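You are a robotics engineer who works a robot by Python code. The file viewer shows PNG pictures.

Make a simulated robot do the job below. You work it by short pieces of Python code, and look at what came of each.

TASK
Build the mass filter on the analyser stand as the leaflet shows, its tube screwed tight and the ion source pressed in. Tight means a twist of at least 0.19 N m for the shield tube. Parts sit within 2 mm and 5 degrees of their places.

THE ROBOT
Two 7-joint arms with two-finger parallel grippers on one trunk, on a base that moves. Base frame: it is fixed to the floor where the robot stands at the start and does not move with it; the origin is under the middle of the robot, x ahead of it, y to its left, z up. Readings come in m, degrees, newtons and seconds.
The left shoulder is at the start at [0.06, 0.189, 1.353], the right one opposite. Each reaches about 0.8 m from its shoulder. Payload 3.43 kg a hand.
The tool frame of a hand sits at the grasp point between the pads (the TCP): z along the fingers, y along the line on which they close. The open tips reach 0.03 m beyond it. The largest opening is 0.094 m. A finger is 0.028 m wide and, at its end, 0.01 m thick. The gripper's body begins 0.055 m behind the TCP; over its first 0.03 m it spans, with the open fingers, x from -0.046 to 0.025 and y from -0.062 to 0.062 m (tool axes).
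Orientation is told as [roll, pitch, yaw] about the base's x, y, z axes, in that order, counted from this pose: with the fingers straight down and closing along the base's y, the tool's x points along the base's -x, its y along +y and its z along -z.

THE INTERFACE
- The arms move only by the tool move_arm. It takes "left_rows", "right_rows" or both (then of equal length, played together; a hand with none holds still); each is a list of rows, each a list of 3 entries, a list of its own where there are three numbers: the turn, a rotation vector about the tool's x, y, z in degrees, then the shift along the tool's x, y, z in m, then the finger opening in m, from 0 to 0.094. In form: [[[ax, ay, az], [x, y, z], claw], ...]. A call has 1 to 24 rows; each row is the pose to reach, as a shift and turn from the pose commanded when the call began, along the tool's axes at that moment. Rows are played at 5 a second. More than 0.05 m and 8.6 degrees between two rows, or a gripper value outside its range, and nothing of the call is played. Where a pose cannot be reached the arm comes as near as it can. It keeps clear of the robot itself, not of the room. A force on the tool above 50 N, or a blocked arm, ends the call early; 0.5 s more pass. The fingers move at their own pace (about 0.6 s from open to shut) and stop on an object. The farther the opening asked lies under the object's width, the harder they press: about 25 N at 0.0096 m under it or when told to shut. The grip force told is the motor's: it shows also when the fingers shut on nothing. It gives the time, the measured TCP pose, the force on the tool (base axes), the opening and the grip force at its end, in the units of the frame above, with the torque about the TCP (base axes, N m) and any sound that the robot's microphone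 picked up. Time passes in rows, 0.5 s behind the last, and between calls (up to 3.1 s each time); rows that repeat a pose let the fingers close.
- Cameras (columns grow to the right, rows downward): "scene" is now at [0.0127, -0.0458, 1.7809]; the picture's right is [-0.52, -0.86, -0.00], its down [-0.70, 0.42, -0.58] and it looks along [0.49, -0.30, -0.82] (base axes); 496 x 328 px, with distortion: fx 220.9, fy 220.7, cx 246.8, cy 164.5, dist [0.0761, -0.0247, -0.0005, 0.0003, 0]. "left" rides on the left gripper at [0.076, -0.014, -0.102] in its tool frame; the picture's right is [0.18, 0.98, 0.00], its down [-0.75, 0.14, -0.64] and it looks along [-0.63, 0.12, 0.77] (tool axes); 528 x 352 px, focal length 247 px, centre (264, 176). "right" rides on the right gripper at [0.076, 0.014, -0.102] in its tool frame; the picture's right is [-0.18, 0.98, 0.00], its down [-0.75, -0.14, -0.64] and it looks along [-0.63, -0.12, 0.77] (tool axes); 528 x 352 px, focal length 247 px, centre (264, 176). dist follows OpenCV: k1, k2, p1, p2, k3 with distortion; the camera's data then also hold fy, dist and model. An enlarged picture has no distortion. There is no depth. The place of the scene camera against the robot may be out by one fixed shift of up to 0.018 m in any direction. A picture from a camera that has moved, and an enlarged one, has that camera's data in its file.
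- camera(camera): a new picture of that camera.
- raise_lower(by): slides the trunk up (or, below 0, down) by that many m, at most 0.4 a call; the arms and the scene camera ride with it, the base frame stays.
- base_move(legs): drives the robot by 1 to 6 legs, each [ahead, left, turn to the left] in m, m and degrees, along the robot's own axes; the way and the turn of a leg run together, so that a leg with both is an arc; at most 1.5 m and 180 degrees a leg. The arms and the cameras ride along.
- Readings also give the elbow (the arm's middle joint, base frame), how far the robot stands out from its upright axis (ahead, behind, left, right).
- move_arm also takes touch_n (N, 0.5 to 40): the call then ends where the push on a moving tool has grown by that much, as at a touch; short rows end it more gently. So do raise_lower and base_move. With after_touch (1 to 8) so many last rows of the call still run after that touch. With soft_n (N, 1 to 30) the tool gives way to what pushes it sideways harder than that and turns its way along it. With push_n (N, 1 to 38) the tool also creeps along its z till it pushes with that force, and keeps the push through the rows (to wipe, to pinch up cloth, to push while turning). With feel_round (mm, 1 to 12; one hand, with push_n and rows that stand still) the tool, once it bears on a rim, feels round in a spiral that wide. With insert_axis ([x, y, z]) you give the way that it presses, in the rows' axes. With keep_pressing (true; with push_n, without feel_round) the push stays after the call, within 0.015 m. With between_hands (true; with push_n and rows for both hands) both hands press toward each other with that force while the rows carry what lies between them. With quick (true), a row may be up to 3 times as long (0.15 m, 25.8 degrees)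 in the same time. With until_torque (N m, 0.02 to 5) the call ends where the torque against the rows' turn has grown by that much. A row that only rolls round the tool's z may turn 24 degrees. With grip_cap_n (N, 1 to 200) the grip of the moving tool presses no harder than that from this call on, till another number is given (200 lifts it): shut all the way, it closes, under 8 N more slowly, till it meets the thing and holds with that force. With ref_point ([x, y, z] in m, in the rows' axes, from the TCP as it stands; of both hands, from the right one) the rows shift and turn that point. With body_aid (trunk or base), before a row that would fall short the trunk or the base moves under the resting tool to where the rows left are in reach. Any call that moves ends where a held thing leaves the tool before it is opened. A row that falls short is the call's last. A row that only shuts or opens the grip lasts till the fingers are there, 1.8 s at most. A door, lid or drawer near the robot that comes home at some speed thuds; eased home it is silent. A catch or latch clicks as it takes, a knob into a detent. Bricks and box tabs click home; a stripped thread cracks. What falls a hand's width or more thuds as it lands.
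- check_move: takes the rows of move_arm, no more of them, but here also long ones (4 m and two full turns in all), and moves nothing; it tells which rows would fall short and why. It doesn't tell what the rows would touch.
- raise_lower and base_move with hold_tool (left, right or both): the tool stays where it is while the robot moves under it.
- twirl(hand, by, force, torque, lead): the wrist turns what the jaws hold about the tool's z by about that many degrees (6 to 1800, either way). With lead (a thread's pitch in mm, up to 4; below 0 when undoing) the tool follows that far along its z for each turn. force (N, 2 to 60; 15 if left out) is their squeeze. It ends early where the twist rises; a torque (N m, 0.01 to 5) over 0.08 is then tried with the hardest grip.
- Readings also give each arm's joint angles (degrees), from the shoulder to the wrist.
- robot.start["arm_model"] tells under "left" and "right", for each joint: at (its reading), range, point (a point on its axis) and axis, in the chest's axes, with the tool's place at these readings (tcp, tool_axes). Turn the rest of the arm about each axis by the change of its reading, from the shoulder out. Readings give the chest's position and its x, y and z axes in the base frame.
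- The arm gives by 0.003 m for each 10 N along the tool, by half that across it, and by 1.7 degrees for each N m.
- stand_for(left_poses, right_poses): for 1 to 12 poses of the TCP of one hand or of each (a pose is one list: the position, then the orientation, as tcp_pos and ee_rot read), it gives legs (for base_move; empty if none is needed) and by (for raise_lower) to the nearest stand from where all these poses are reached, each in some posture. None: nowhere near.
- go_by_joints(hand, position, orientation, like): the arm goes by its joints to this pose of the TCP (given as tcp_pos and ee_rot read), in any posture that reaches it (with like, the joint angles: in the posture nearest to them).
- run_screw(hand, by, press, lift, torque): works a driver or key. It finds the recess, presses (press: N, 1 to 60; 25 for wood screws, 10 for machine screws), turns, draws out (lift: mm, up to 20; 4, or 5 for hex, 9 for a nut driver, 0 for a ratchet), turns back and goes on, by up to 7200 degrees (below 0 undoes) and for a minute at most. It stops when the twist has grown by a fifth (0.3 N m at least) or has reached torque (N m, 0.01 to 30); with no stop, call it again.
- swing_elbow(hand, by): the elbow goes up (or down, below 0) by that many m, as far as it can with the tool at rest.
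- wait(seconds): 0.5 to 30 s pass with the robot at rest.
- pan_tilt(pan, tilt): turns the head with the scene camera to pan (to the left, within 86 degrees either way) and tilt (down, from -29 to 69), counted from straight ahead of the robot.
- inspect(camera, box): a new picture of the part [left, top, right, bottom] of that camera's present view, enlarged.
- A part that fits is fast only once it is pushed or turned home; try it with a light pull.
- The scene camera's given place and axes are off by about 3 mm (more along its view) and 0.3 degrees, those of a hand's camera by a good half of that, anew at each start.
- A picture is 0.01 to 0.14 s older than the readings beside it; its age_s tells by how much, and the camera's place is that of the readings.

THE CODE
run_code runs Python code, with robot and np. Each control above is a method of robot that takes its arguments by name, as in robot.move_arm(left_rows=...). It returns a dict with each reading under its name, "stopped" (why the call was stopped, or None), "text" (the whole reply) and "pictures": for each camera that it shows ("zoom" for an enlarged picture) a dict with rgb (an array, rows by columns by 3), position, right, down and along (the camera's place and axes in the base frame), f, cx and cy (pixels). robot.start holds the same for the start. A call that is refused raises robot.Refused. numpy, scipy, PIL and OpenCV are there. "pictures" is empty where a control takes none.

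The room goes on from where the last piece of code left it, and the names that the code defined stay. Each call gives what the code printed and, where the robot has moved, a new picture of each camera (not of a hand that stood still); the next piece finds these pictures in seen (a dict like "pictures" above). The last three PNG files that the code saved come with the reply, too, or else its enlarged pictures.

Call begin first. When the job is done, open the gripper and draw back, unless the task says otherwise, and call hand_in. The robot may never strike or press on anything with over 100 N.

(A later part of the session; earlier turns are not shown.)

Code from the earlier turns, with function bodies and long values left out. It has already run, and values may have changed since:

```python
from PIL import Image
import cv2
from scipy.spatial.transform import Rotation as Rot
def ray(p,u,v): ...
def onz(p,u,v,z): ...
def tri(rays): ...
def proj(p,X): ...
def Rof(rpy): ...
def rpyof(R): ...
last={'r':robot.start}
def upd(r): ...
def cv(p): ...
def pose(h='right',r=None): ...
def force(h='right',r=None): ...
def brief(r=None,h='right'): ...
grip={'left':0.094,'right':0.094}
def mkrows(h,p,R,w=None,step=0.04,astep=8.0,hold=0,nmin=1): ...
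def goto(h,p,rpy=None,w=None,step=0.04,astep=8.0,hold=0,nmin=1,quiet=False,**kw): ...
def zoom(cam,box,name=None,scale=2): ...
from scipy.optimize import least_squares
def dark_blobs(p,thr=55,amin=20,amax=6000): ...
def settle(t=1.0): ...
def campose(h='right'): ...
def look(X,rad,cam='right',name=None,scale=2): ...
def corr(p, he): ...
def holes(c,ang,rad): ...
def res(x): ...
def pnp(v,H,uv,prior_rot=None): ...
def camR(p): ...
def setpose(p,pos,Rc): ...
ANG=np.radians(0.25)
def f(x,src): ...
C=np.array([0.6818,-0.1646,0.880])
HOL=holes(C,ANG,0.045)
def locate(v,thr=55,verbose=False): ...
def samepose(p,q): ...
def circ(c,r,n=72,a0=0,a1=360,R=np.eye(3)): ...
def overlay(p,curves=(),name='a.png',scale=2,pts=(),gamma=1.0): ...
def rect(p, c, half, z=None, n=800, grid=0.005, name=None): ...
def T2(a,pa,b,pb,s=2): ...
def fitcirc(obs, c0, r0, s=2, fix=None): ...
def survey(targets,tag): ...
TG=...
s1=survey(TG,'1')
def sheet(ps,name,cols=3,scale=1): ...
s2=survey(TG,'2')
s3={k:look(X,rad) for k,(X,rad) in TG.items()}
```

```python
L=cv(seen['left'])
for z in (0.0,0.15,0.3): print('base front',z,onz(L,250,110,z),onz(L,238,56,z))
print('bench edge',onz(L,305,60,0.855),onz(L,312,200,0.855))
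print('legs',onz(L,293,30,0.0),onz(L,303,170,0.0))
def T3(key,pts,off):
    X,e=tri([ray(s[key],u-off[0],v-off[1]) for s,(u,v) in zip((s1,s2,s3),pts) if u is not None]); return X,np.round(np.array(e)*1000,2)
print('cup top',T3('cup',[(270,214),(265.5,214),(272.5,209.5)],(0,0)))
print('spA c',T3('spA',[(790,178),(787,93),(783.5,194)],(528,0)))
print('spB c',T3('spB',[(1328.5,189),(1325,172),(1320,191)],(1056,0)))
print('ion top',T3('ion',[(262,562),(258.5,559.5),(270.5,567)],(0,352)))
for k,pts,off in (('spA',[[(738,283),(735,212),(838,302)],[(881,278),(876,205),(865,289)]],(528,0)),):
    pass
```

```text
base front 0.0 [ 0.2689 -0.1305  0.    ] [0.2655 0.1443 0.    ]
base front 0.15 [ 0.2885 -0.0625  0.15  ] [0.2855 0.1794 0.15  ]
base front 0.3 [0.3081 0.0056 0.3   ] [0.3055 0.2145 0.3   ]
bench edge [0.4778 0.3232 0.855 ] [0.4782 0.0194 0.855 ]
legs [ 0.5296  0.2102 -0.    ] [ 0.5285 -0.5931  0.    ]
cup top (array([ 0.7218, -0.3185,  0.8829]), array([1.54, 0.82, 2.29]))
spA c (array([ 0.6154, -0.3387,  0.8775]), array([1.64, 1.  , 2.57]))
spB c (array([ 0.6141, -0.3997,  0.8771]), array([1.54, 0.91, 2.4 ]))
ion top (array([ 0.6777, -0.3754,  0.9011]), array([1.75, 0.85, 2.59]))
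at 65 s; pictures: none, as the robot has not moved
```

```python
goto('left',[0.36,0.36,1.18],[0,0,-30])
goto('right',[0.54,-0.22,1.10],[0,0,0])
r=upd(robot.base_move(legs=[[0.11,0,0]])); print(r['stopped'],r['robot x, y, heading'])
settle(2); brief()
def look(X,rad,cam='right',name=None,scale=2):
    c=campose(cam) if cam!='scene' else cv(robot.camera(camera='scene')['pictures']['scene'])
    uv=proj(c,X); z=(np.asarray(X)-c['position'])@c['along']
    Wd,H=(528,352) if cam!='scene' else (496,328)
    hh=min(max(rad*c['f']/z,8),H/2)
    u=np.clip(uv[0],hh*1.5,Wd-hh*1.5); v=np.clip(uv[1],hh,H-hh)
    p=zoom(cam,[max(0,u-hh*1.5),max(0,v-hh),min(Wd,u+hh*1.5),min(H,v+hh)],name,scale)
    if cam!='scene': p['tcp'],p['R']=pose(cam)
    return p
views=[]
for pos,rpy in [([0.66,-0.166,1.12],[0,0,0]),([0.68,-0.166,1.2],[0,0,0]),([0.62,-0.28,1.08],[0,0,0]),([0.66,-0.30,1.09],[0,0,40]),([0.68,-0.22,1.08],[0,0,90]),([0.68,-0.19,1.06],[0,0,130]),([0.66,-0.166,1.06],[0,0,30]),([0.66,-0.166,0.97],[0,0,0]),([0.63,-0.166,0.99],[0,-20,0]),([0.66,-0.166,1.06],[0,10,0]),([0.62,-0.08,1.08],[0,0,0]),([0.66,-0.10,1.08],[0,0,-50]),([0.68,-0.14,1.07],[0,0,-100]),([0.66,-0.166,1.07],[0,0,0])]:
    goto('right',pos,rpy,quiet=True); settle(1.5)
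    v=look(C,0.066); v['b']=dark_blobs(v); views.append(v); brief(); print(len(v['b']))
sheet(views,'a.png',cols=4,scale=0.75)
```

```text
left t 67.8 pos [0.3604 0.36   1.1804] rpy [  0.1   0.  -29.8] F [ 0.6 -0.7 -0.7] T [0.   0.   0.04] w 0.0941 g 0.1 stop None 
right t 70.1 pos [ 0.538  -0.2194  1.0998] rpy [-0.1 -0.3  0. ] F [ 0.   0.4 -0.1] T [0.03 0.   0.01] w 0.0941 g 0.0 stop None 
None [0.1543, -0.0627, -21.3]
right t 74.0 pos [ 0.6486 -0.2197  1.0999] rpy [-0.1 -0.3 -0.1] F [ 0.2  0.7 -0.6] T [-0.01  0.01 -0.02] w 0.0941 g 0.0 stop None 
right t 76.4 pos [ 0.6596 -0.1676  1.1187] rpy [-0.1 -0.3 -0.1] F [-0.6 -0.1  0. ] T [ 0.   -0.03 -0.02] w 0.0941 g 0.0 stop None 
8
right t 78.9 pos [ 0.6805 -0.163   1.2005] rpy [ 0.   0.2 -0.2] F [-0.3 -0.6  0.7] T [ 0.02 -0.02  0.01] w 0.0941 g 0.0 stop None 
7
right t 81.9 pos [ 0.62   -0.2811  1.0812] rpy [0.2 0.  0.4] F [-0.2 -0.5 -0.6] T [-0.02 -0.01 -0.03] w 0.0941 g 0.2 stop None 
6
right t 84.7 pos [ 0.6602 -0.3003  1.0896] rpy [ 0.  -0.1 40. ] F [ 0.9  1.  -0.4] T [-0.02 -0.02  0.  ] w 0.0941 g 0.0 stop None 
6
right t 88.0 pos [ 0.6799 -0.2201  1.0787] rpy [ 0.4  0.1 89.8] F [-0.7 -0.1 -0.4] T [-0.03 -0.   -0.02] w 0.0941 g 0.1 stop None 
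8
right t 91.1 pos [ 0.6783 -0.1909  1.0602] rpy [  0.1   0.1 129.8] F [-0.4  0.7 -0.4] T [ 0.02 -0.02  0.02] w 0.0941 g 0.0 stop None 
8
right t 95.7 pos [ 0.663  -0.1661  1.06  ] rpy [-0.1 -0.2 30.4] F [-0.6  0.1 -0.9] T [-0.02 -0.01  0.04] w 0.0941 g 0.1 stop None 
8
right t 98.5 pos [ 0.6574 -0.1662  0.9704] rpy [ 0.   0.1 -0.1] F [-0.4 -0.1  0.2] T [-0.01 -0.01 -0.01] w 0.0941 g 0.0 stop None 
6
right t 101.2 pos [ 0.632  -0.166   0.9902] rpy [  0.  -20.1  -0.1] F [ 1.  -0.3 -1.1] T [-0.03 -0.01 -0.01] w 0.0941 g 0.0 stop None 
6
right t 104.2 pos [ 0.6595 -0.165   1.0597] rpy [ 0.  10.  -0.1] F [0.7 0.3 0. ] T [ 0.01 -0.01 -0.04] w 0.0941 g 0.0 stop None 
8
right t 106.8 pos [ 0.6196 -0.0792  1.0805] rpy [ 0.2 -0.   0.3] F [ 0.7  0.2 -0.1] T [ 0.   -0.01  0.02] w 0.0941 g 0.0 stop None 
7
right t 110.2 pos [ 0.6593 -0.1003  1.081 ] rpy [ -0.3  -0.1 -50.2] F [-0.4 -0.6 -0.1] T [-0.01 -0.01  0.  ] w 0.0941 g 0.0 stop None 
7
right t 113.5 pos [ 0.6819 -0.1399  1.0673] rpy [  0.    0.3 -99.8] F [-1.1 -1.   0.7] T [-0.03  0.01 -0.04] w 0.0941 g 0.0 stop None 
8
right t 118.0 pos [ 0.6589 -0.1664  1.0712] rpy [-0.3 -0.1 -0.3] F [ 0.8 -0.4  0.2] T [ 0.01 -0.02  0.01] w 0.0941 g 0.1 stop None 
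8
at 118 s; pictures: scene, right, left, a.png
```

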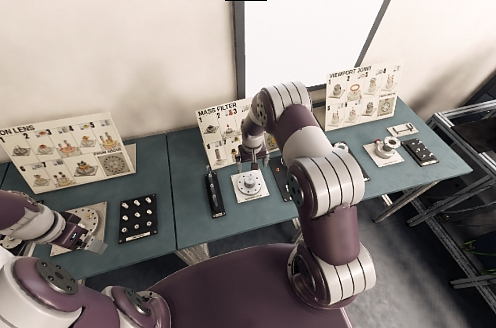

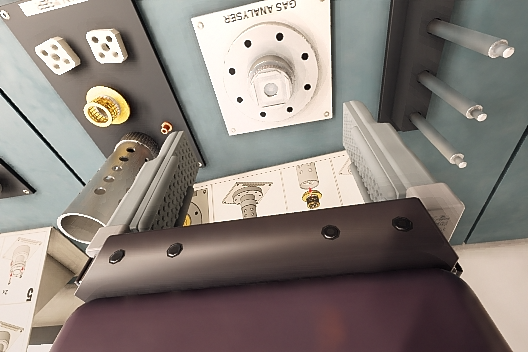

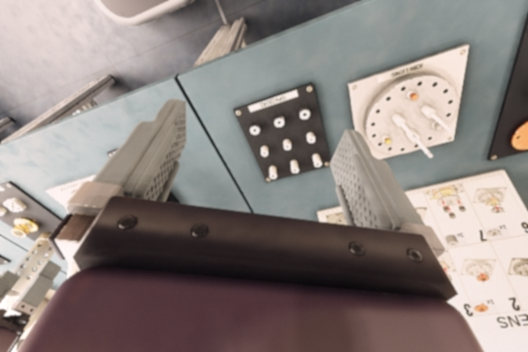

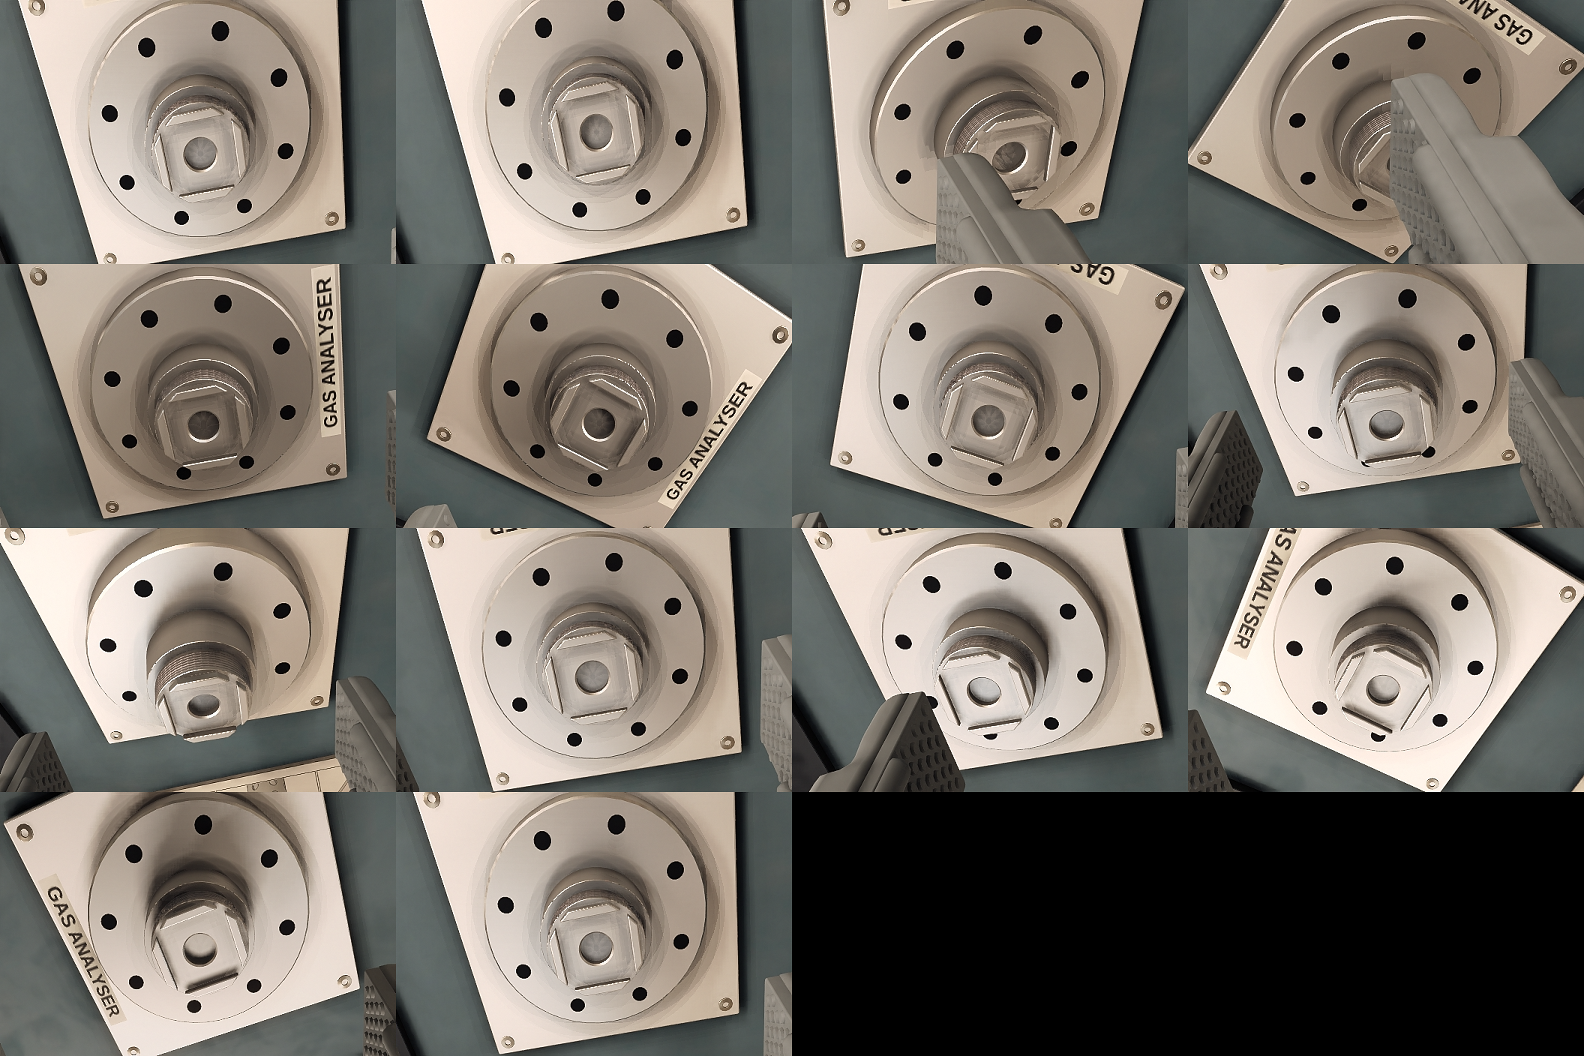

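```python
rel=[]
for v in views:
    uv=proj(v,HOL); ids=[int(np.argmin(np.linalg.norm(uv-b[:2],axis=1))) for b in v['b']]
    ar=[]
    for b,i in zip(v['b'],ids):
        z=(HOL[i]-v['position'])@v['along']; o,d=ray(v,*b[:2]); ar.append(b[2]*z**2/v['f']**2*(d@v['along'])/abs(d[2])*1e6)
    ar=np.array(ar); ok=ar>0.965*np.median(ar)
    x,e=pnp(v,HOL[ids][ok],v['b'][ok,:2],prior_rot=0.3); q=corr(v,x); rel.append((q['position']-C,camR(q))); print(ok.sum(),round(e,3),np.round(x[:3]*1000,1),np.round(np.degrees(x[3:]),2))
def f(x,src):
    out=[]
    for v,(p,Rq) in zip(views,rel):
        o,Rr=(v['tcp'],v['R']) if src=='tcp' else (v['position'],camR(v))
        out.append(o+Rr@x[:3]-(x[3:6]+Rot.from_rotvec([0,0,x[7]]).apply(p)*(1+x[6])))
    nom=np.array([0.076,0.014,-0.102]) if src=='tcp' else np.zeros(3)
    return np.r_[np.concatenate(out),(x[:3]-nom)*0.5/1.2]
for src in ('tcp','cam'):
    s=least_squares(f,np.zeros(8),args=(src,)); print(src,s.x,'rms',s.fun.std()*1000); print(np.round(s.fun[:-3].reshape(-1,3)*1000,2).T)
    print('sd',np.sqrt(np.diag(np.linalg.inv(s.jac.T@s.jac)))*s.fun.std())
Rt=Rot.from_matrix([v['R'].T@Rq for v,(p,Rq) in zip(views,rel)]); m=Rt.mean(); print(m.as_matrix()); print(np.round((m.inv()*Rt).as_rotvec(degrees=True),2).T)
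print('world rot',np.round([Rot.from_matrix(camR(v)@Rq.T).as_rotvec(degrees=True) for v,(p,Rq) in zip(views,rel)],2).T)
```

```text
8 0.005 [-0.8  0.1  0.8] [ 0.01 -0.05  0.  ]
7 0.005 [ 0.6 -2.3  2. ] [0.03 0.05 0.02]
6 0.01 [2.5 0.2 0.4] [0.11 0.08 0.03]
6 0.006 [1.8 0.5 1.5] [-0.08 -0.07  0.07]
8 0.013 [-0.7  0.8  1.5] [0.06 0.02 0.08]
8 0.008 [-2.1 -1.9  0.2] [ 0.06 -0.13 -0.01]
8 0.006 [-0.8  0.4 -0.3] [0.04 0.1  0.04]
6 0.009 [-0.4  0.9 -2.7] [ 0.18 -0.02  0.11]
6 0.01 [-1.   1.8  0.6] [-0.    0.06 -0.04]
8 0.008 [-0.3 -1.1  0.4] [ 0.   -0.05  0.02]
6 0.005 [-2.1 -0.2  0.2] [-0.06  0.03  0.02]
7 0.008 [-0.3 -0.7  1. ] [ 0.11 -0.01  0.03]
8 0.006 [-0.2 -1.9  1.3] [-0.01  0.06  0.05]
8 0.01 [ 0.3 -1.   0.8] [ 0.04 -0.02  0.07]
tcp [ 0.0786  0.0135 -0.1037  0.6808 -0.1648  0.8755  0.0195  0.0014] rms 0.6166084448025373
[[ 0.45  0.66 -0.03  0.36 -0.08 -1.04  0.9  -1.15  0.52 -0.43 -0.04 -0.82  0.26  0.44]
 [-0.25  0.67  0.7   0.03  0.27 -0.34 -1.21 -0.58 -0.1  -0.68  0.64  0.64 -0.05  0.26]
 [-0.67  0.39  0.27  0.85 -0.37 -0.19 -0.55 -0.53  0.22  0.86 -0.41  1.08 -1.18  0.22]]
sd [0.0003 0.0004 0.0011 0.0002 0.0002 0.0012 0.0023 0.0029]
cam [-0.0003 -0.0021 -0.0016  0.6814 -0.165   0.8742  0.0214 -0.0043] rms 0.6182432533999866
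[[-0.67 -0.35  0.29  0.57  0.13 -0.95 -0.27  0.86  0.01  0.13  0.6  -0.33  0.01 -0.04]
 [ 0.79 -0.71 -0.27 -0.08 -0.97  0.5   0.07  0.09  0.89  0.1  -0.04 -0.28  0.34 -0.44]
 [-1.05 -0.22 -0.61 -0.06 -0.12  1.06 -0.86 -1.09 -0.27  0.83 -0.47  0.45  1.72  0.71]]
sd [0.0004 0.0007 0.0009 0.0002 0.0002 0.0012 0.0023 0.0029]
[[-0.1849 -0.7539 -0.6304]
 [ 0.9828 -0.1417 -0.1187]
 [ 0.0001 -0.6415  0.7671]]
[[ 0.02  0.05 -0.02 -0.06  0.03  0.07  0.05 -0.03 -0.03 -0.12  0.14  0.04 -0.07 -0.08]
 [-0.02  0.03  0.03 -0.07  0.07  0.   -0.07 -0.01 -0.04  0.01 -0.05 -0.01  0.02  0.11]
 [ 0.04 -0.05 -0.01  0.08  0.01 -0.11  0.09  0.01 -0.08  0.08  0.04 -0.04  0.02 -0.08]]
world rot [[ 0.03 -0.05 -0.1  -0.03  0.05 -0.   -0.08 -0.09  0.01  0.03 -0.03 -0.11  0.04 -0.03]
 [-0.02 -0.02 -0.1   0.07 -0.07  0.12 -0.08 -0.17  0.01 -0.01  0.07 -0.04  0.07 -0.04]
 [ 0.03 -0.02 -0.03  0.1   0.05  0.08 -0.04  0.09 -0.07  0.05 -0.    0.03  0.01  0.06]]
at 118 s; pictures: none, as the robot has not moved
```

```python
SC=0.046/0.045
for src in ('tcp','cam'):
    s=least_squares(lambda y:f(np.r_[y,SC-1,0],src),np.zeros(6)); print(src,s.x)
    if src=='tcp': T_tc=s.x[:3].copy(); Ca=s.x[3:6].copy()
    else: HE=np.r_[s.x[:3],0,0,0]; Cb=s.x[3:6].copy()
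C=(Ca+Cb)/2; R_tc=m.as_matrix(); HOL=holes(C,ANG,0.046); ZB=C[2]+0.0341
print(C,ZB,T_tc)
def byread(v):
    # best pose from both readings
    q=corr(v,HE); p2=v['tcp']+v['R']@T_tc
    Rm=Rot.from_matrix([camR(q),v['R']@R_tc]).mean().as_matrix()
    q=setpose(q,(q['position']+p2)/2,Rm); q['R']=Rm@R_tc.T; q['tcp']=q['position']-q['R']@T_tc
    return q
def locate(v,thr=55,verbose=False):
    v=byread(v)
    b=dark_blobs(v,thr=thr)
    ids=[];keep=[]
    uv=proj(v,HOL)
    for bb in b:
        dd=np.linalg.norm(uv-bb[:2],axis=1); i=int(np.argmin(dd)); X=HOL[i]; z=(X-v['position'])@v['along']; o,d=ray(v,*bb[:2])
        a=bb[2]*z**2/v['f']**2*(d@v['along'])/abs(d[2])*1e6
        if dd[i]*z/v['f']<0.006 and 48<a<57: ids.append(i); keep.append((bb[0],bb[1],a))
    if len(ids)<3:
        print('locate: only',len(ids)); v['n']=0; return v
    keep=np.array(keep); ok=keep[:,2]>0.965*np.median(keep[:,2])
    x,e=pnp(v,HOL[ids][ok],keep[ok,:2],prior_rot=0.08)
    if verbose: print('locate n',ok.sum(),'shift',np.round(x[:3]*1000,2),'rot',np.round(np.degrees(x[3:]),2),'err',round(e,3))
    q=corr(v,x); q['n']=int(ok.sum()); q['err']=e
    q['R']=camR(q)@R_tc.T; q['tcp']=q['position']-q['R']@T_tc
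    return q
TG={'cup':([0.723,-0.321,0.868],0.022),'spA':([0.615,-0.342,0.868],0.028),'spB':([0.613,-0.404,0.868],0.028),'ion':([0.677,-0.379,0.88],0.036),'tube':([0.753,-0.385,0.93],0.095)}
goto('right',[0.60,-0.28,1.04],[0,0,0]); s1=survey(TG,'1')
goto('right',[0.66,-0.29,1.09],[0,0,0],quiet=True)
goto('right',[0.70,-0.40,1.12],[0,0,40]); s2=survey(TG,'2')
sheet(list(s1.values())+list(s2.values()),'a.png',cols=3)
zoom('scene',[0,190,130,277],'b.png')
```

```text
tcp [ 0.0789  0.0137 -0.1039  0.6808 -0.1648  0.8749]
cam [-0.0008 -0.0021 -0.0017  0.6814 -0.165   0.874 ]
[ 0.6811 -0.1649  0.8745] 0.9085631953937243 [ 0.0789  0.0137 -0.1039]
right t 119.3 pos [ 0.5998 -0.2804  1.0397] rpy [ 0.2 -0.3 -0.1] F [-1.  -0.4 -0.4] T [-0.01 -0.    0.05] w 0.0941 g 0.1 stop None 
locate n 5 shift [-0.04  0.37  0.09] rot [ 0.02 -0.02  0.01] err 0.009
right t 123.3 pos [ 0.6996 -0.4029  1.1197] rpy [-0.   0.3 40. ] F [-0.2  0.2  0.1] T [-0.02  0.    0.01] w 0.0941 g 0.0 stop None 
locate n 3 shift [-0.14 -0.2  -0.31] rot [-0.01  0.01  0.02] err 0.006
at 125 s; pictures: scene, right, a.png, b.png
```

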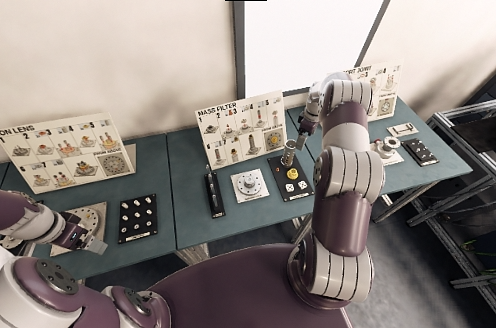

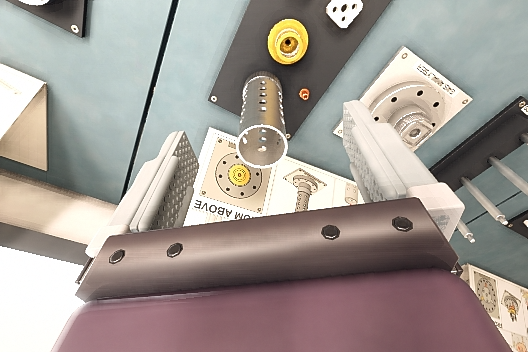

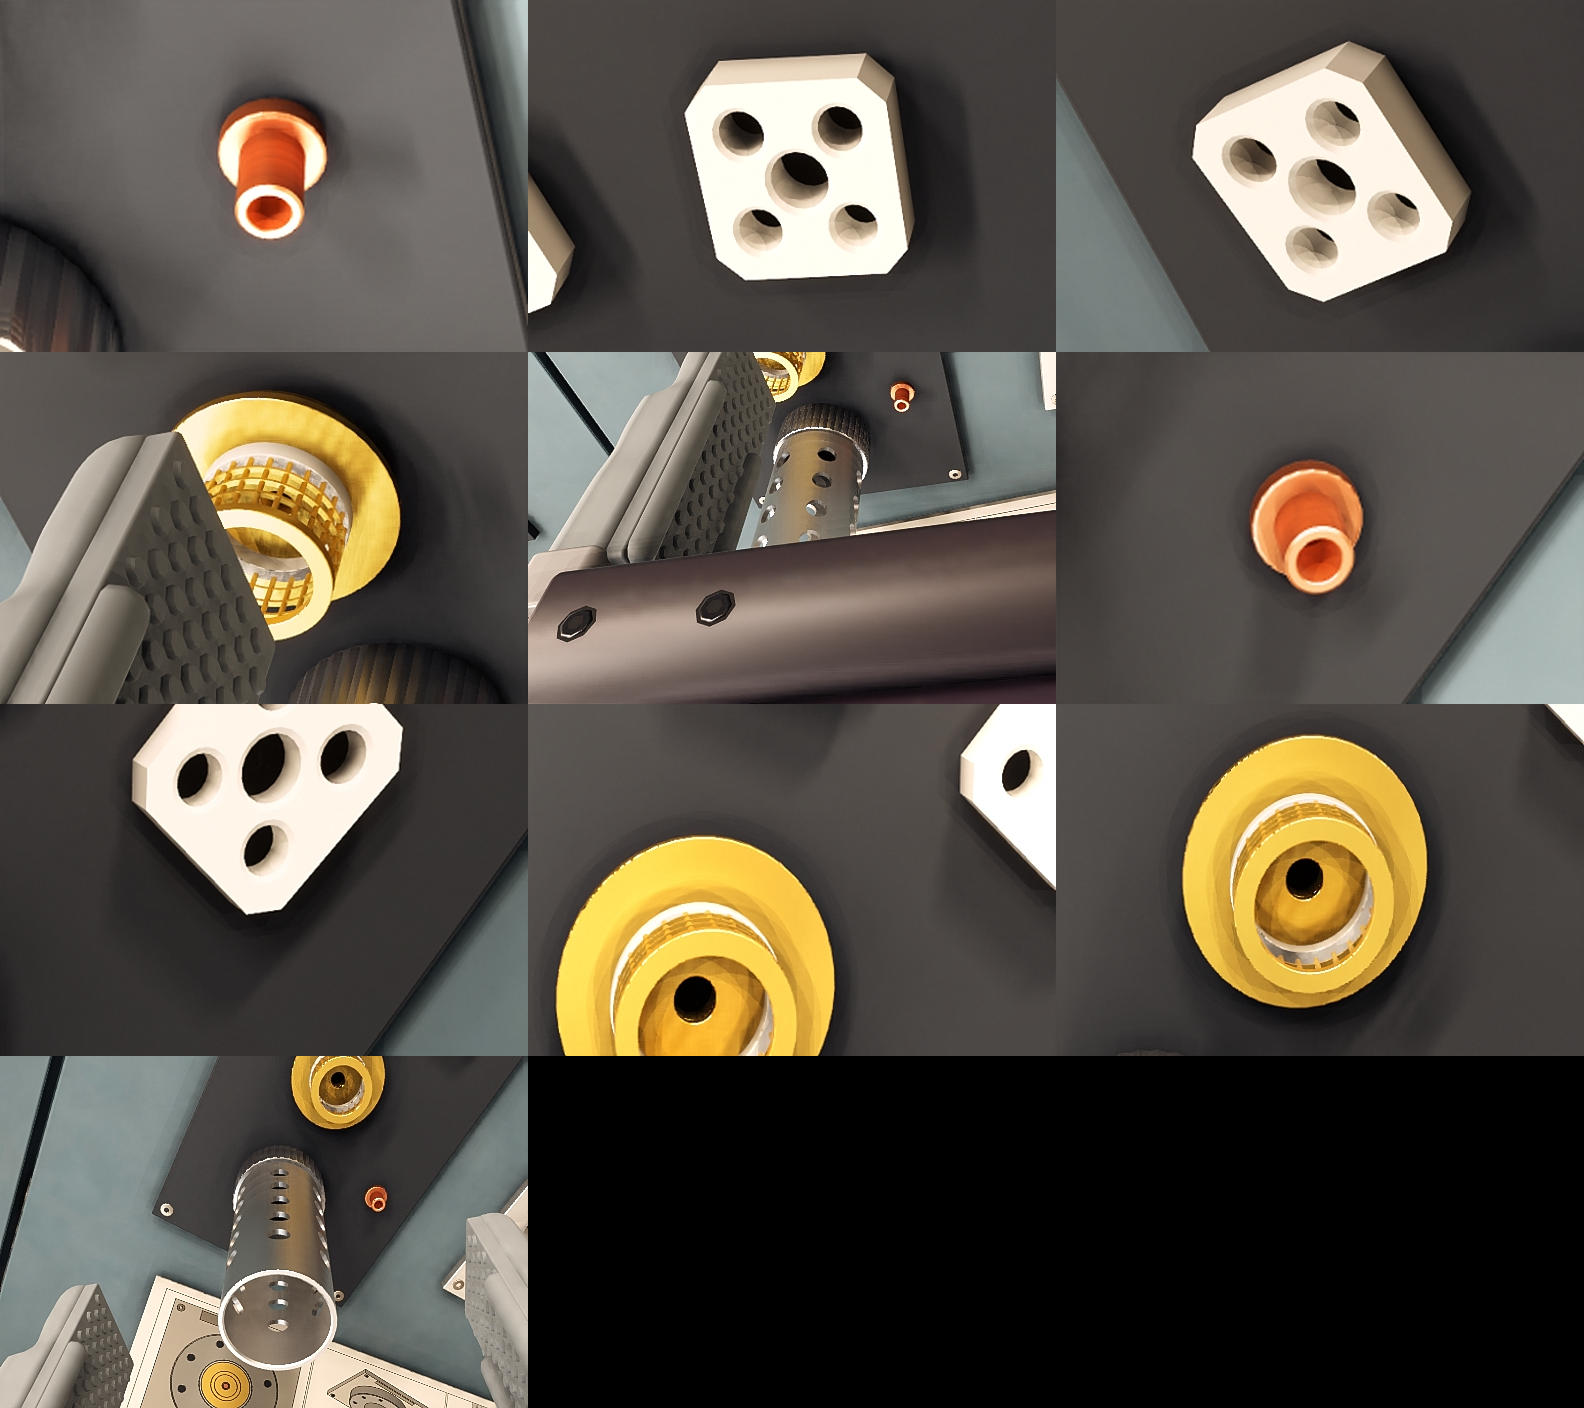

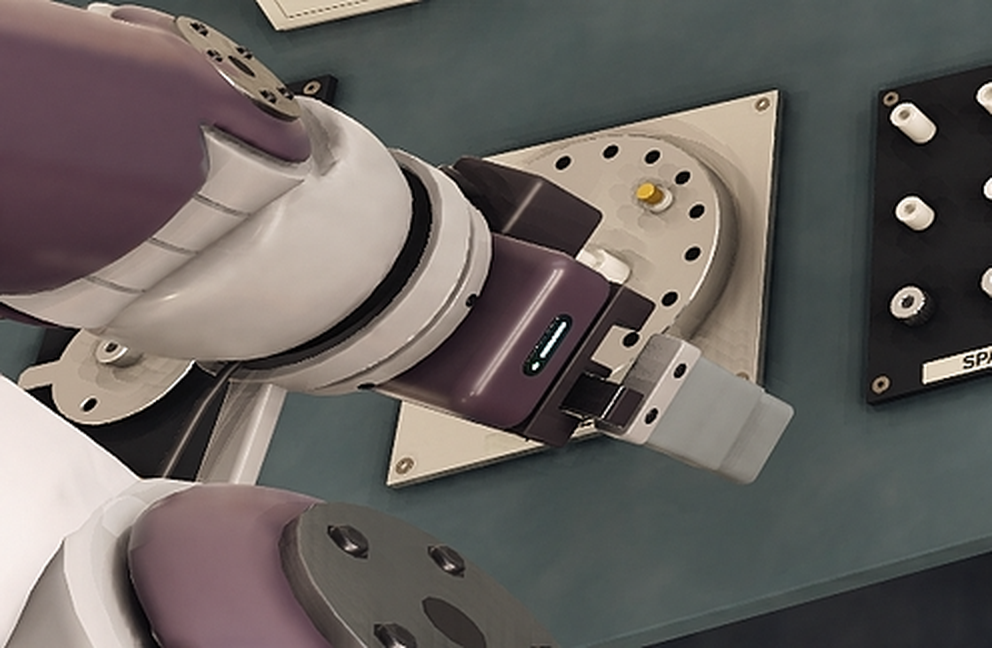

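```python
def off(pts,o): return [(u-o[0],v-o[1]) for u,v in pts]
x,e=fitcirc([(s1['cup'],[(235,211),(305,212),(270,238.5),(270,184)]),(s2['cup'],off([(1285,560),(1355,558),(1322,526),(1318,593)],(1056,352)))],[0.723,-0.321,0.878],0.004,s=1); print('cup top',x,e); cupT=x
x,e=fitcirc([(s1['cup'],[(219,152),(327,156),(272,112)]),(s2['cup'],off([(1253,525),(1363,520),(1310,473)],(1056,352)))],[0.723,-0.321,0.865],0.007,s=1,fix={0:cupT[0],1:cupT[1]}); print('cup foot top',x,e); cupF=x
x,e=fitcirc([(s1['cup'],[(272,99),(240,108),(305,110)]),(s2['cup'],off([(1310,461)],(1056,352)))],[0.723,-0.321,0.86],0.007,s=1,fix={0:cupT[0],1:cupT[1],3:cupF[3]}); print('cup bottom',x,e)
print('spA',T2(s1['spA'],(797-528,180),s2['spA'],(270,767-704),1))
X,_=T2(s1['spA'],(797-528,180),s2['spA'],(270,767-704),1); zs=X[2]
A=np.array([onz(s1['spA'],u-528,v,zs) for u,v in [(685,112),(706,85),(860,78),(886,100),(908,247),(887,273),(745,280),(717,259)]]); print(A.mean(0)); print((A-A.mean(0))*1000)
B=np.array([onz(s1['spB'],u-1056,v,zs) for u,v in [(1193,158),(1197,126),(1323,69),(1360,82),(1452,221),(1447,252),(1323,301),(1289,286)]]); print(B.mean(0)); print((B-B.mean(0))*1000)
print('spA bottom',tri([ray(s1['spA'],720-528,60),(A[1],np.array([0,0,1.]))]),tri([ray(s1['spA'],866-528,53),(A[2],np.array([0,0,1.]))]))
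x,e=fitcirc([(s2['ion'],off([(1233,905),(1394,905),(1318,817),(1310,992)],(1056,704))),(s1['ion'],off([(333,575),(280,639),(262,508),(310,528)],(0,352)))],[0.677,-0.379,0.896],0.014,s=1); print('ion top',x,e); ionT=x
x,e=fitcirc([(s2['ion'],off([(1183,878),(1427,862),(1312,736),(1298,1008)],(1056,704))),(s1['ion'],off([(401,515),(260,398),(340,597),(340,420)],(0,352)))],[0.677,-0.379,0.87],0.024,s=1); print('ion flange',x,e); ionF=x
x,e=fitcirc([(s2['tube'],off([(219,1318),(337,1322),(278,1269),(278,1370)],(0,1056)))],[0.753,-0.385,1.0],0.024,s=1,fix={3:0.024}); print('tube top (r=24)',x,e)
x,e=fitcirc([(s2['tube'],off([(233,1200),(326,1200),(280,1158)],(0,1056))),(s1['tube'],off([(773,462),(868,462),(825,428)],(528,352)))],[0.753,-0.385,0.88],0.026,s=1); print('tube collar',x,e)
```

```text
cup top [ 0.724  -0.3219  0.8723  0.0043] [ 0.03  0.1   0.03 -0.02  0.01 -0.01 -0.02 -0.11]
cup foot top [ 0.724  -0.3219  0.8608  0.0069] [ 0.01  0.07  0.13  0.11 -0.02 -0.3   0.    0.  ]
cup bottom [ 0.724  -0.3219  0.8579  0.0069] [ 0.07  0.03 -0.19  0.12 -0.   -0.    0.  ]
spA (array([ 0.6134, -0.3427,  0.8679]), 0.03)
[ 0.6138 -0.3424  0.8679]
[[-14.1772 -14.2813  -0.    ]
 [-17.5281  -9.5451  -0.    ]
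 [-14.0342  14.5118  -0.    ]
 [-10.0131  17.5494  -0.    ]
 [ 13.8955  14.305   -0.    ]
 [ 17.6268   9.5675  -0.    ]
 [ 14.3216 -14.3717  -0.    ]
 [  9.9086 -17.7357  -0.    ]]
[ 0.6124 -0.4056  0.8679]
[[ -8.7027 -17.9653  -0.    ]
 [-13.3179 -14.7951  -0.    ]
 [-17.8703   8.5395  -0.    ]
 [-14.9557  13.2307  -0.    ]
 [  8.8108  18.0035  -0.    ]
 [ 13.6748  15.0298  -0.    ]
 [ 17.9663  -8.8603  -0.    ]
 [ 14.3947 -13.1828  -0.    ]]
spA bottom (array([ 0.5963, -0.3519,  0.8559]), [4.209106214628505e-05, 4.2091062146446925e-05]) (array([ 0.5996, -0.3281,  0.8564]), [0.00025942388782240923, 0.0002594238878224616])
ion top [ 0.6782 -0.3814  0.8912  0.0162] [-0.03 -0.07 -0.19 -0.36 -0.43  0.48 -0.07  0.67]
ion flange [ 0.6781 -0.3814  0.866   0.026 ] [ 0.02  0.01  0.12 -0.03  0.04 -0.27 -0.05  0.16]
tube top (r=24) [ 0.7427 -0.3827  1.0279  0.024 ] [-0.16 -0.16  0.17  0.15 -0.  ]
tube collar [ 0.7519 -0.3777  0.8807  0.0286] [-0.01  0.04 -0.26  0.15 -0.08  0.17]
at 125 s; pictures: none, as the robot has not moved
```

```python
def fix(verbose=False,t=0.8):
    if t: settle(t)
    return locate(look(C,0.062),verbose=verbose)
def rel(h,d=(0,0,0),rv=(0,0,0),w=None,n=None,hold=0,R=None,step=0.04,quiet=True,**kw):
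    # shift d and turn rv (deg), both in bench axes
    R=pose(h)[1] if R is None else R
    dt=R.T@np.asarray(d,float); rt=R.T@np.asarray(rv,float)
    n=n or int(max(1,np.ceil(np.linalg.norm(dt)/step),np.ceil(np.linalg.norm(rt)/8)))
    ww=grip[h] if w is None else w
    rows=[[list(map(float,rt*(i+1)/n)),list(map(float,dt*(i+1)/n)),float(ww)] for i in range(n)]
    r=upd(robot.move_arm(**{h+'_rows':rows+[rows[-1]]*hold},**kw))
    grip[h]=ww
    if not quiet or r['stopped']: brief(r,h)
    return r
goto('right',[0.66,-0.20,1.10],[0,0,0],quiet=True)
goto('right',[0.675,-0.165,0.99],[0,-15,0],w=0.0085)
v=fix(True); print(v['tcp'],rpyof(v['R']))
for d in ([0.001,0,0],[0.0005,0,0],[-0.0005,0,0],[0,0.0005,0],[0,0.0005,0],[0,-0.0005,0],[0,0,-0.001],[0,0,-0.005],[0,0,0.001],[0,0,0]):
    rel('right',d); v2=fix(); print(d,np.round((v2['tcp']-v['tcp'])*1000,2),np.round(rpyof(v2['R']),2),v2['n']); v=v2
ft=samepose(look(v['tcp']+v['R']@[0,0,0.02],0.03),v)
def tl(v,pts): return v['tcp']+np.array(pts,float)@v['R'].T
w=last['r']['right_width']/2; print(w)
overlay(ft,[tl(v,[[-.014,s*w,-0.01],[-.014,s*w,0.03],[.014,s*w,0.03],[.014,s*w,-0.01]]) for s in (1,-1)]+[tl(v,[[.014,-w-0.01,0.03],[.014,w+0.01,0.03]])],'a.png')
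```

```text
right t 127.7 pos [ 0.6755 -0.1626  0.9901] rpy [  0.3 -14.8  -0.3] F [-0.  -0.8 -0.2] T [ 0.    0.   -0.02] w 0.0083 g 0.0 stop None 
locate n 4 shift [ 0.06 -0.54 -0.33] rot [-0.    0.02 -0.  ] err 0.005
[ 0.6764 -0.1635  0.9892] [  0.2939 -14.9541  -0.2404]
[0.001, 0, 0] [ 0.97 -0.58  0.1 ] [  0.32 -14.95  -0.26] 4
[0.0005, 0, 0] [-0.02  0.01 -0.01] [  0.32 -14.95  -0.25] 4
[-0.0005, 0, 0] [-0.25 -0.21  0.16] [  0.31 -15.    -0.26] 4
[0, 0.0005, 0] [-1.14  0.06  0.13] [  0.31 -15.    -0.26] 4
[0, 0.0005, 0] [0.   0.   0.04] [  0.3  -15.02  -0.26] 4
[0, -0.0005, 0] [-0.   -0.02 -0.03] [  0.31 -15.01  -0.26] 4
[0, 0, -0.001] [-0.02 -0.12 -0.12] [  0.36 -15.03  -0.24] 4
[0, 0, -0.005] [ 0.44 -0.29 -5.55] [  0.35 -14.95  -0.23] 5
[0, 0, 0.001] [-0.15 -0.19  1.19] [  0.34 -14.93  -0.25] 4
[0, 0, 0] [ 0.01 -0.01  0.  ] [  0.34 -14.94  -0.25] 4
0.00415
at 141 s; pictures: scene, right, a.png
```

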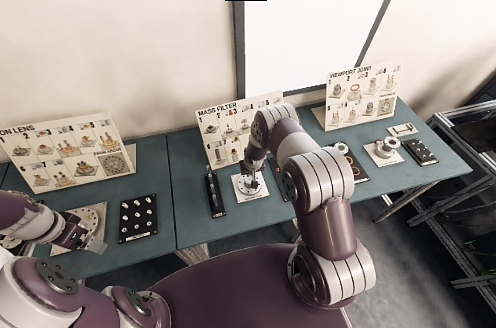

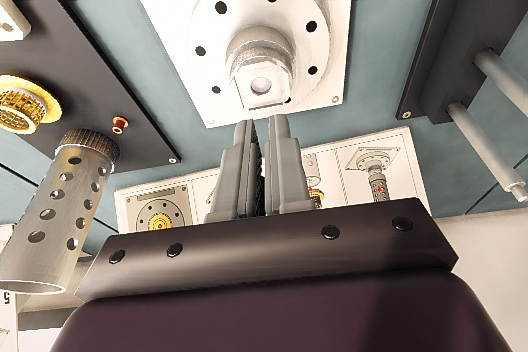

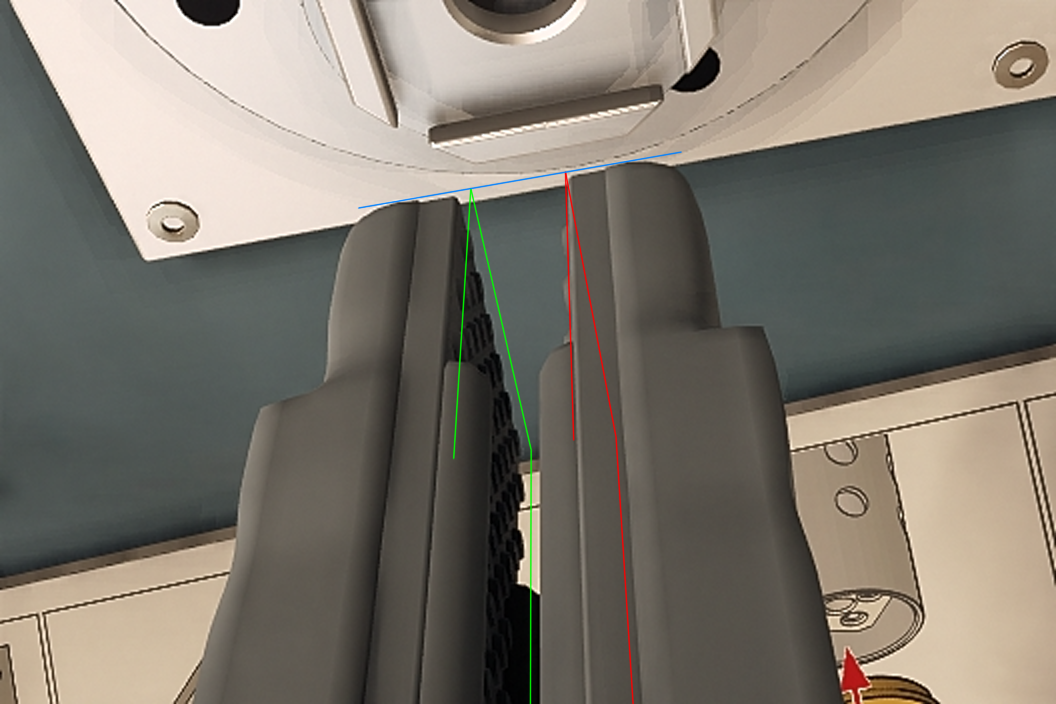

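```python
rel('right',w=0.0,hold=3,grip_cap_n=10); brief()
v=fix()
ft=samepose(look(v['tcp']+v['R']@[0,0,0.01],0.03),v)
overlay(ft,[tl(v,[[.014,0,-0.02],[.014,0,0.03]]),tl(v,[[.014,-0.01,0.03],[.014,0.01,0.03]])],'a.png')
goto('left',[0.55,0.18,1.30],[0,-60,-25],w=0.03)
pl,Rl=pose('left')
look(pl+Rl@[0,0,-0.04],0.10,'scene','b.png')
```

```text
right t 141.7 pos [ 0.6751 -0.1642  0.9852] rpy [  0.2 -14.8  -0.2] F [-0.2 -0.1 -1. ] T [ 0.03 -0.01  0.02] w 0.0003 g 0.0 stop None 
left t 144.6 pos [0.5488 0.1793 1.299 ] rpy [  0.1 -59.8 -25.1] F [ 0.2  0.2 -0.1] T [ 0.01 -0.03  0.01] w 0.0296 g 0.1 stop None
at 145 s; pictures: scene, right, left, a.png, b.png
```

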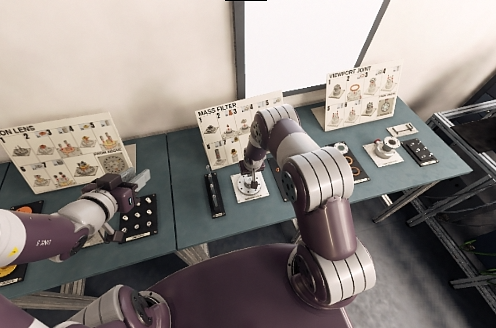

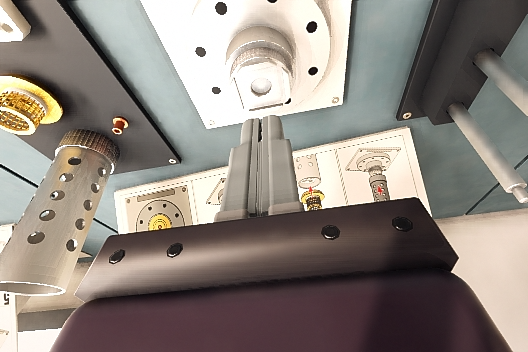

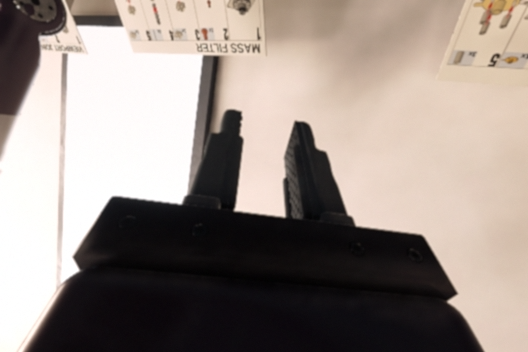

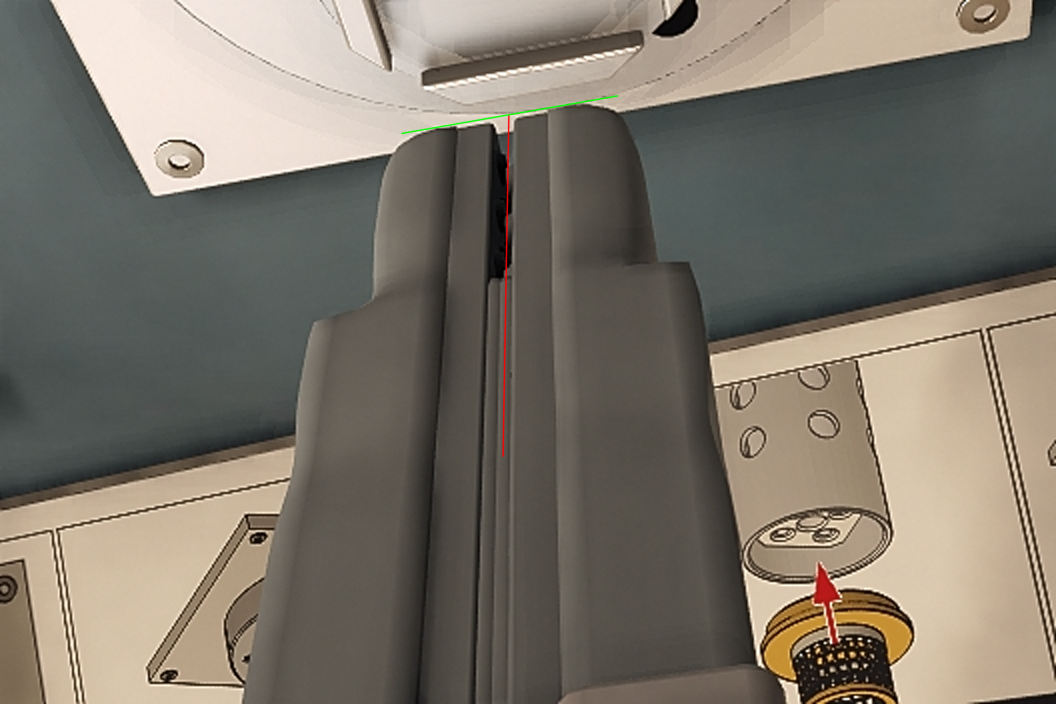

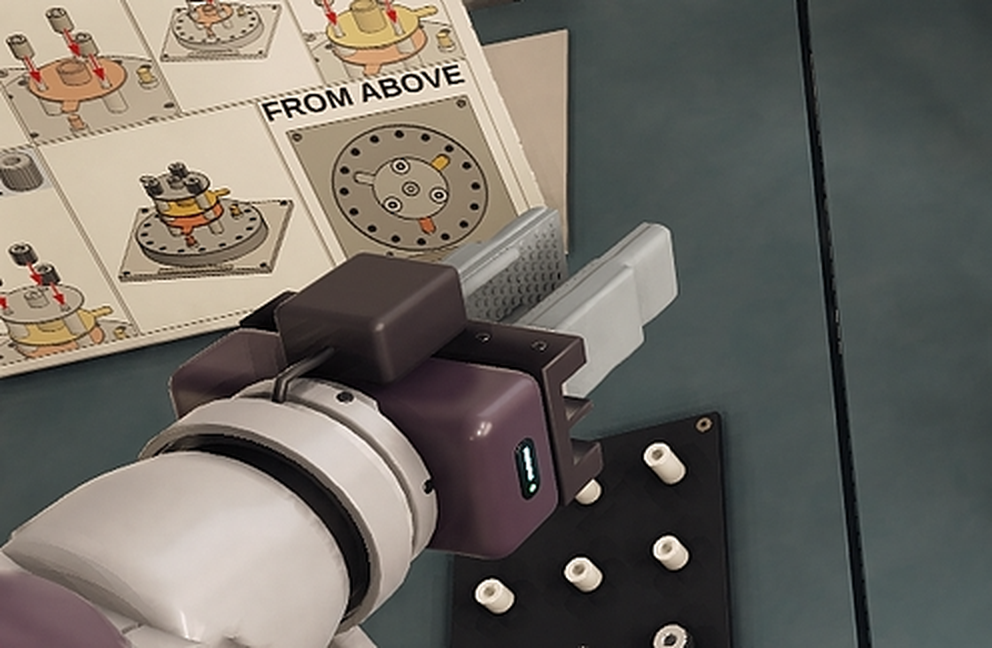

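```python
goto('left',[0.45,0.32,1.22],[0,0,0],w=0.094)
def Ry(pitch,yaw): return Rof([0,pitch,yaw])
def place(h,X,ptool,R,**kw): return goto(h,np.asarray(X)-R@np.asarray(ptool),R,**kw)
CUP=np.array([0.7240,-0.3219,0.856])
Rc=Ry(-17,-63); pc=np.array([0.004,0,0.03])
goto('right',[0.67,-0.20,1.05],Ry(-17,-30),w=0.024,quiet=True)
place('right',[0.715,-0.303,1.0],pc,Rc)
place('right',CUP+[0,0,0.06],pc,Rc,step=0.02)
settle(0.8)
v=byread(look(CUP+[0,0,0.02],0.04))
def cupc(c,R=np.eye(3)): 
    c=np.asarray(c); z=R[:,2]
    return [circ(c+z*0.0163,0.00425,R=R),circ(c+z*0.004,0.007,R=R),circ(c,0.007,R=R)]
overlay(v,cupc(CUP),'a.png')
look([0.73,-0.35,0.98],0.10,'scene','b.png')
```

```text
left t 147.1 pos [0.4485 0.3209 1.2211] rpy [ 0.   0.  -0.2] F [-1.  -0.7  0.2] T [ 0.    0.02 -0.01] w 0.0935 g 0.1 stop None 
right t 150.1 pos [ 0.712  -0.3015  1.0293] rpy [  0.  -17.1 -63. ] F [0.4 0.1 0.6] T [-0.03 -0.01  0.01] w 0.0244 g 0.0 stop None 
right t 151.6 pos [ 0.7203 -0.3182  0.947 ] rpy [ -0.2 -17.  -62.8] F [0.5 0.2 0.4] T [-0.01 -0.01  0.05] w 0.0244 g 0.0 stop None
at 152 s; pictures: scene, right, left, a.png, b.png
```

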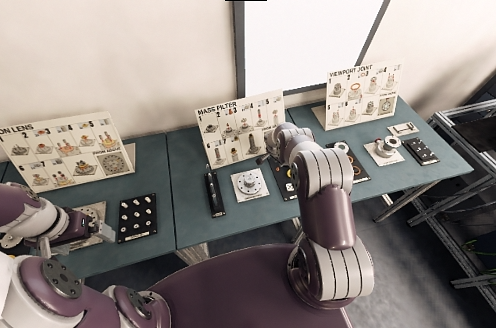

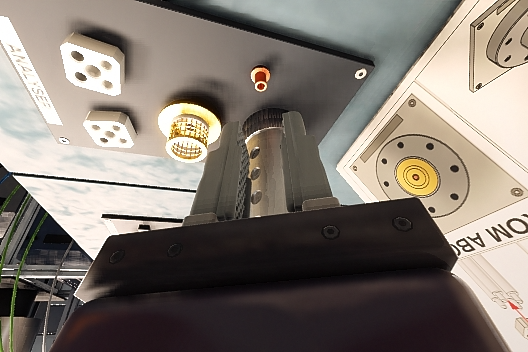

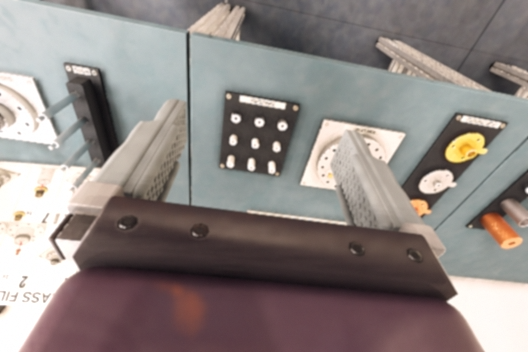

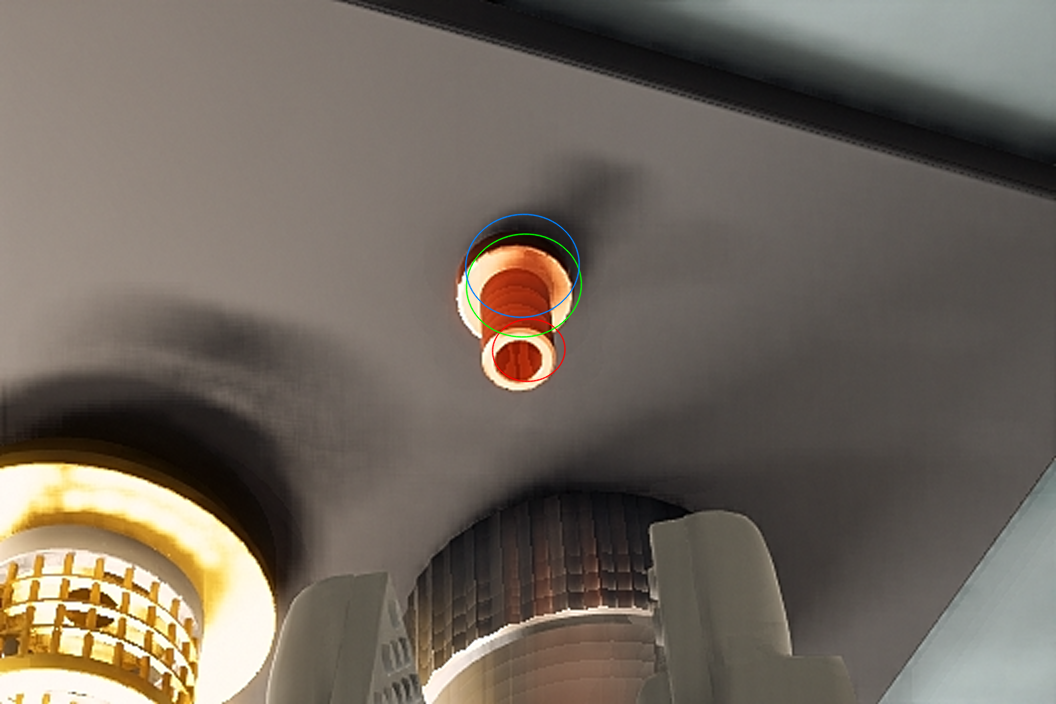

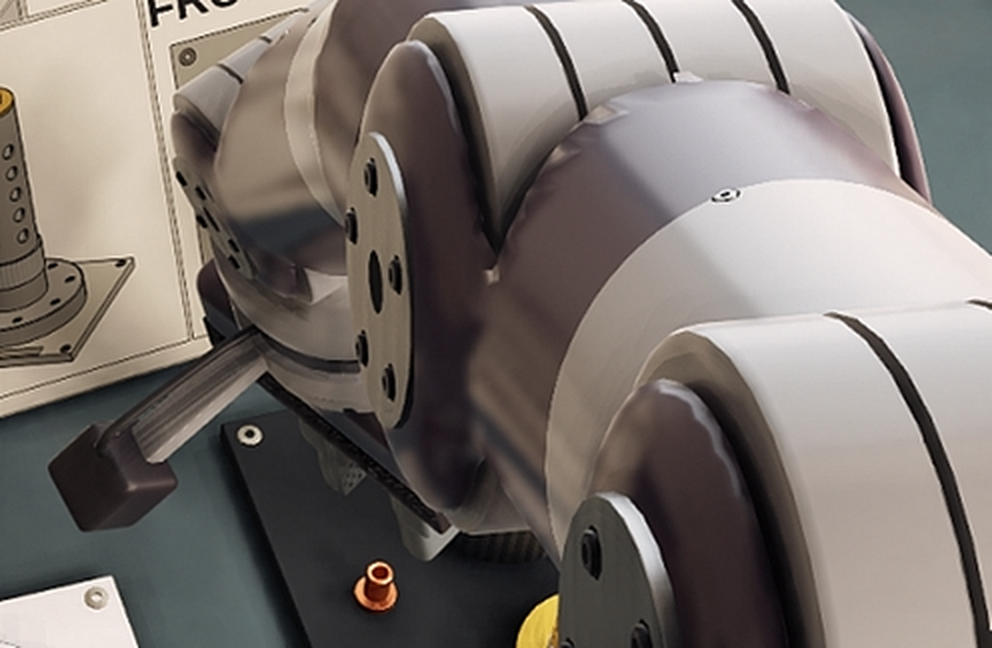

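```python
c1=v
print(tri([ray(s1['cup'],269.7,211.2),ray(s2['cup'],264,207.5),ray(c1,518.5/2,358.5/2)]))
print(tri([ray(s1['cup'],269.7,211.2),ray(c1,518.5/2,358.5/2)]))
print(onz(c1,518.5/2,358.5/2,0.8723), c1['tcp'], pose()[0])
rel('right',[0,0,-0.03],step=0.01,touch_n=4,quiet=False)
settle(0.8)
c2=byread(look(CUP+[0,0,0.016],0.03))
overlay(c2,cupc(CUP),'a.png')
print(c2['tcp']+c2['R']@pc)
```

```text
(array([ 0.7232, -0.3221,  0.8735]), [0.0004532839366245832, 0.00046872728456308246, 0.00047213579604304555])
(array([ 0.7225, -0.3215,  0.8745]), [0.0001225645471385891, 0.0001225645471386856])
[ 0.7231 -0.3232  0.8723] [ 0.7211 -0.318   0.9468] [ 0.7204 -0.3179  0.9468]
right t 154.1 pos [ 0.7198 -0.316   0.9147] rpy [ -0.3 -17.  -62.7] F [ 0.7  0.2 -0.9] T [ 0.01  0.01 -0.01] w 0.0244 g 0.0 stop None 
[ 0.7226 -0.321   0.8842]
at 155 s; pictures: scene, right, a.png
```

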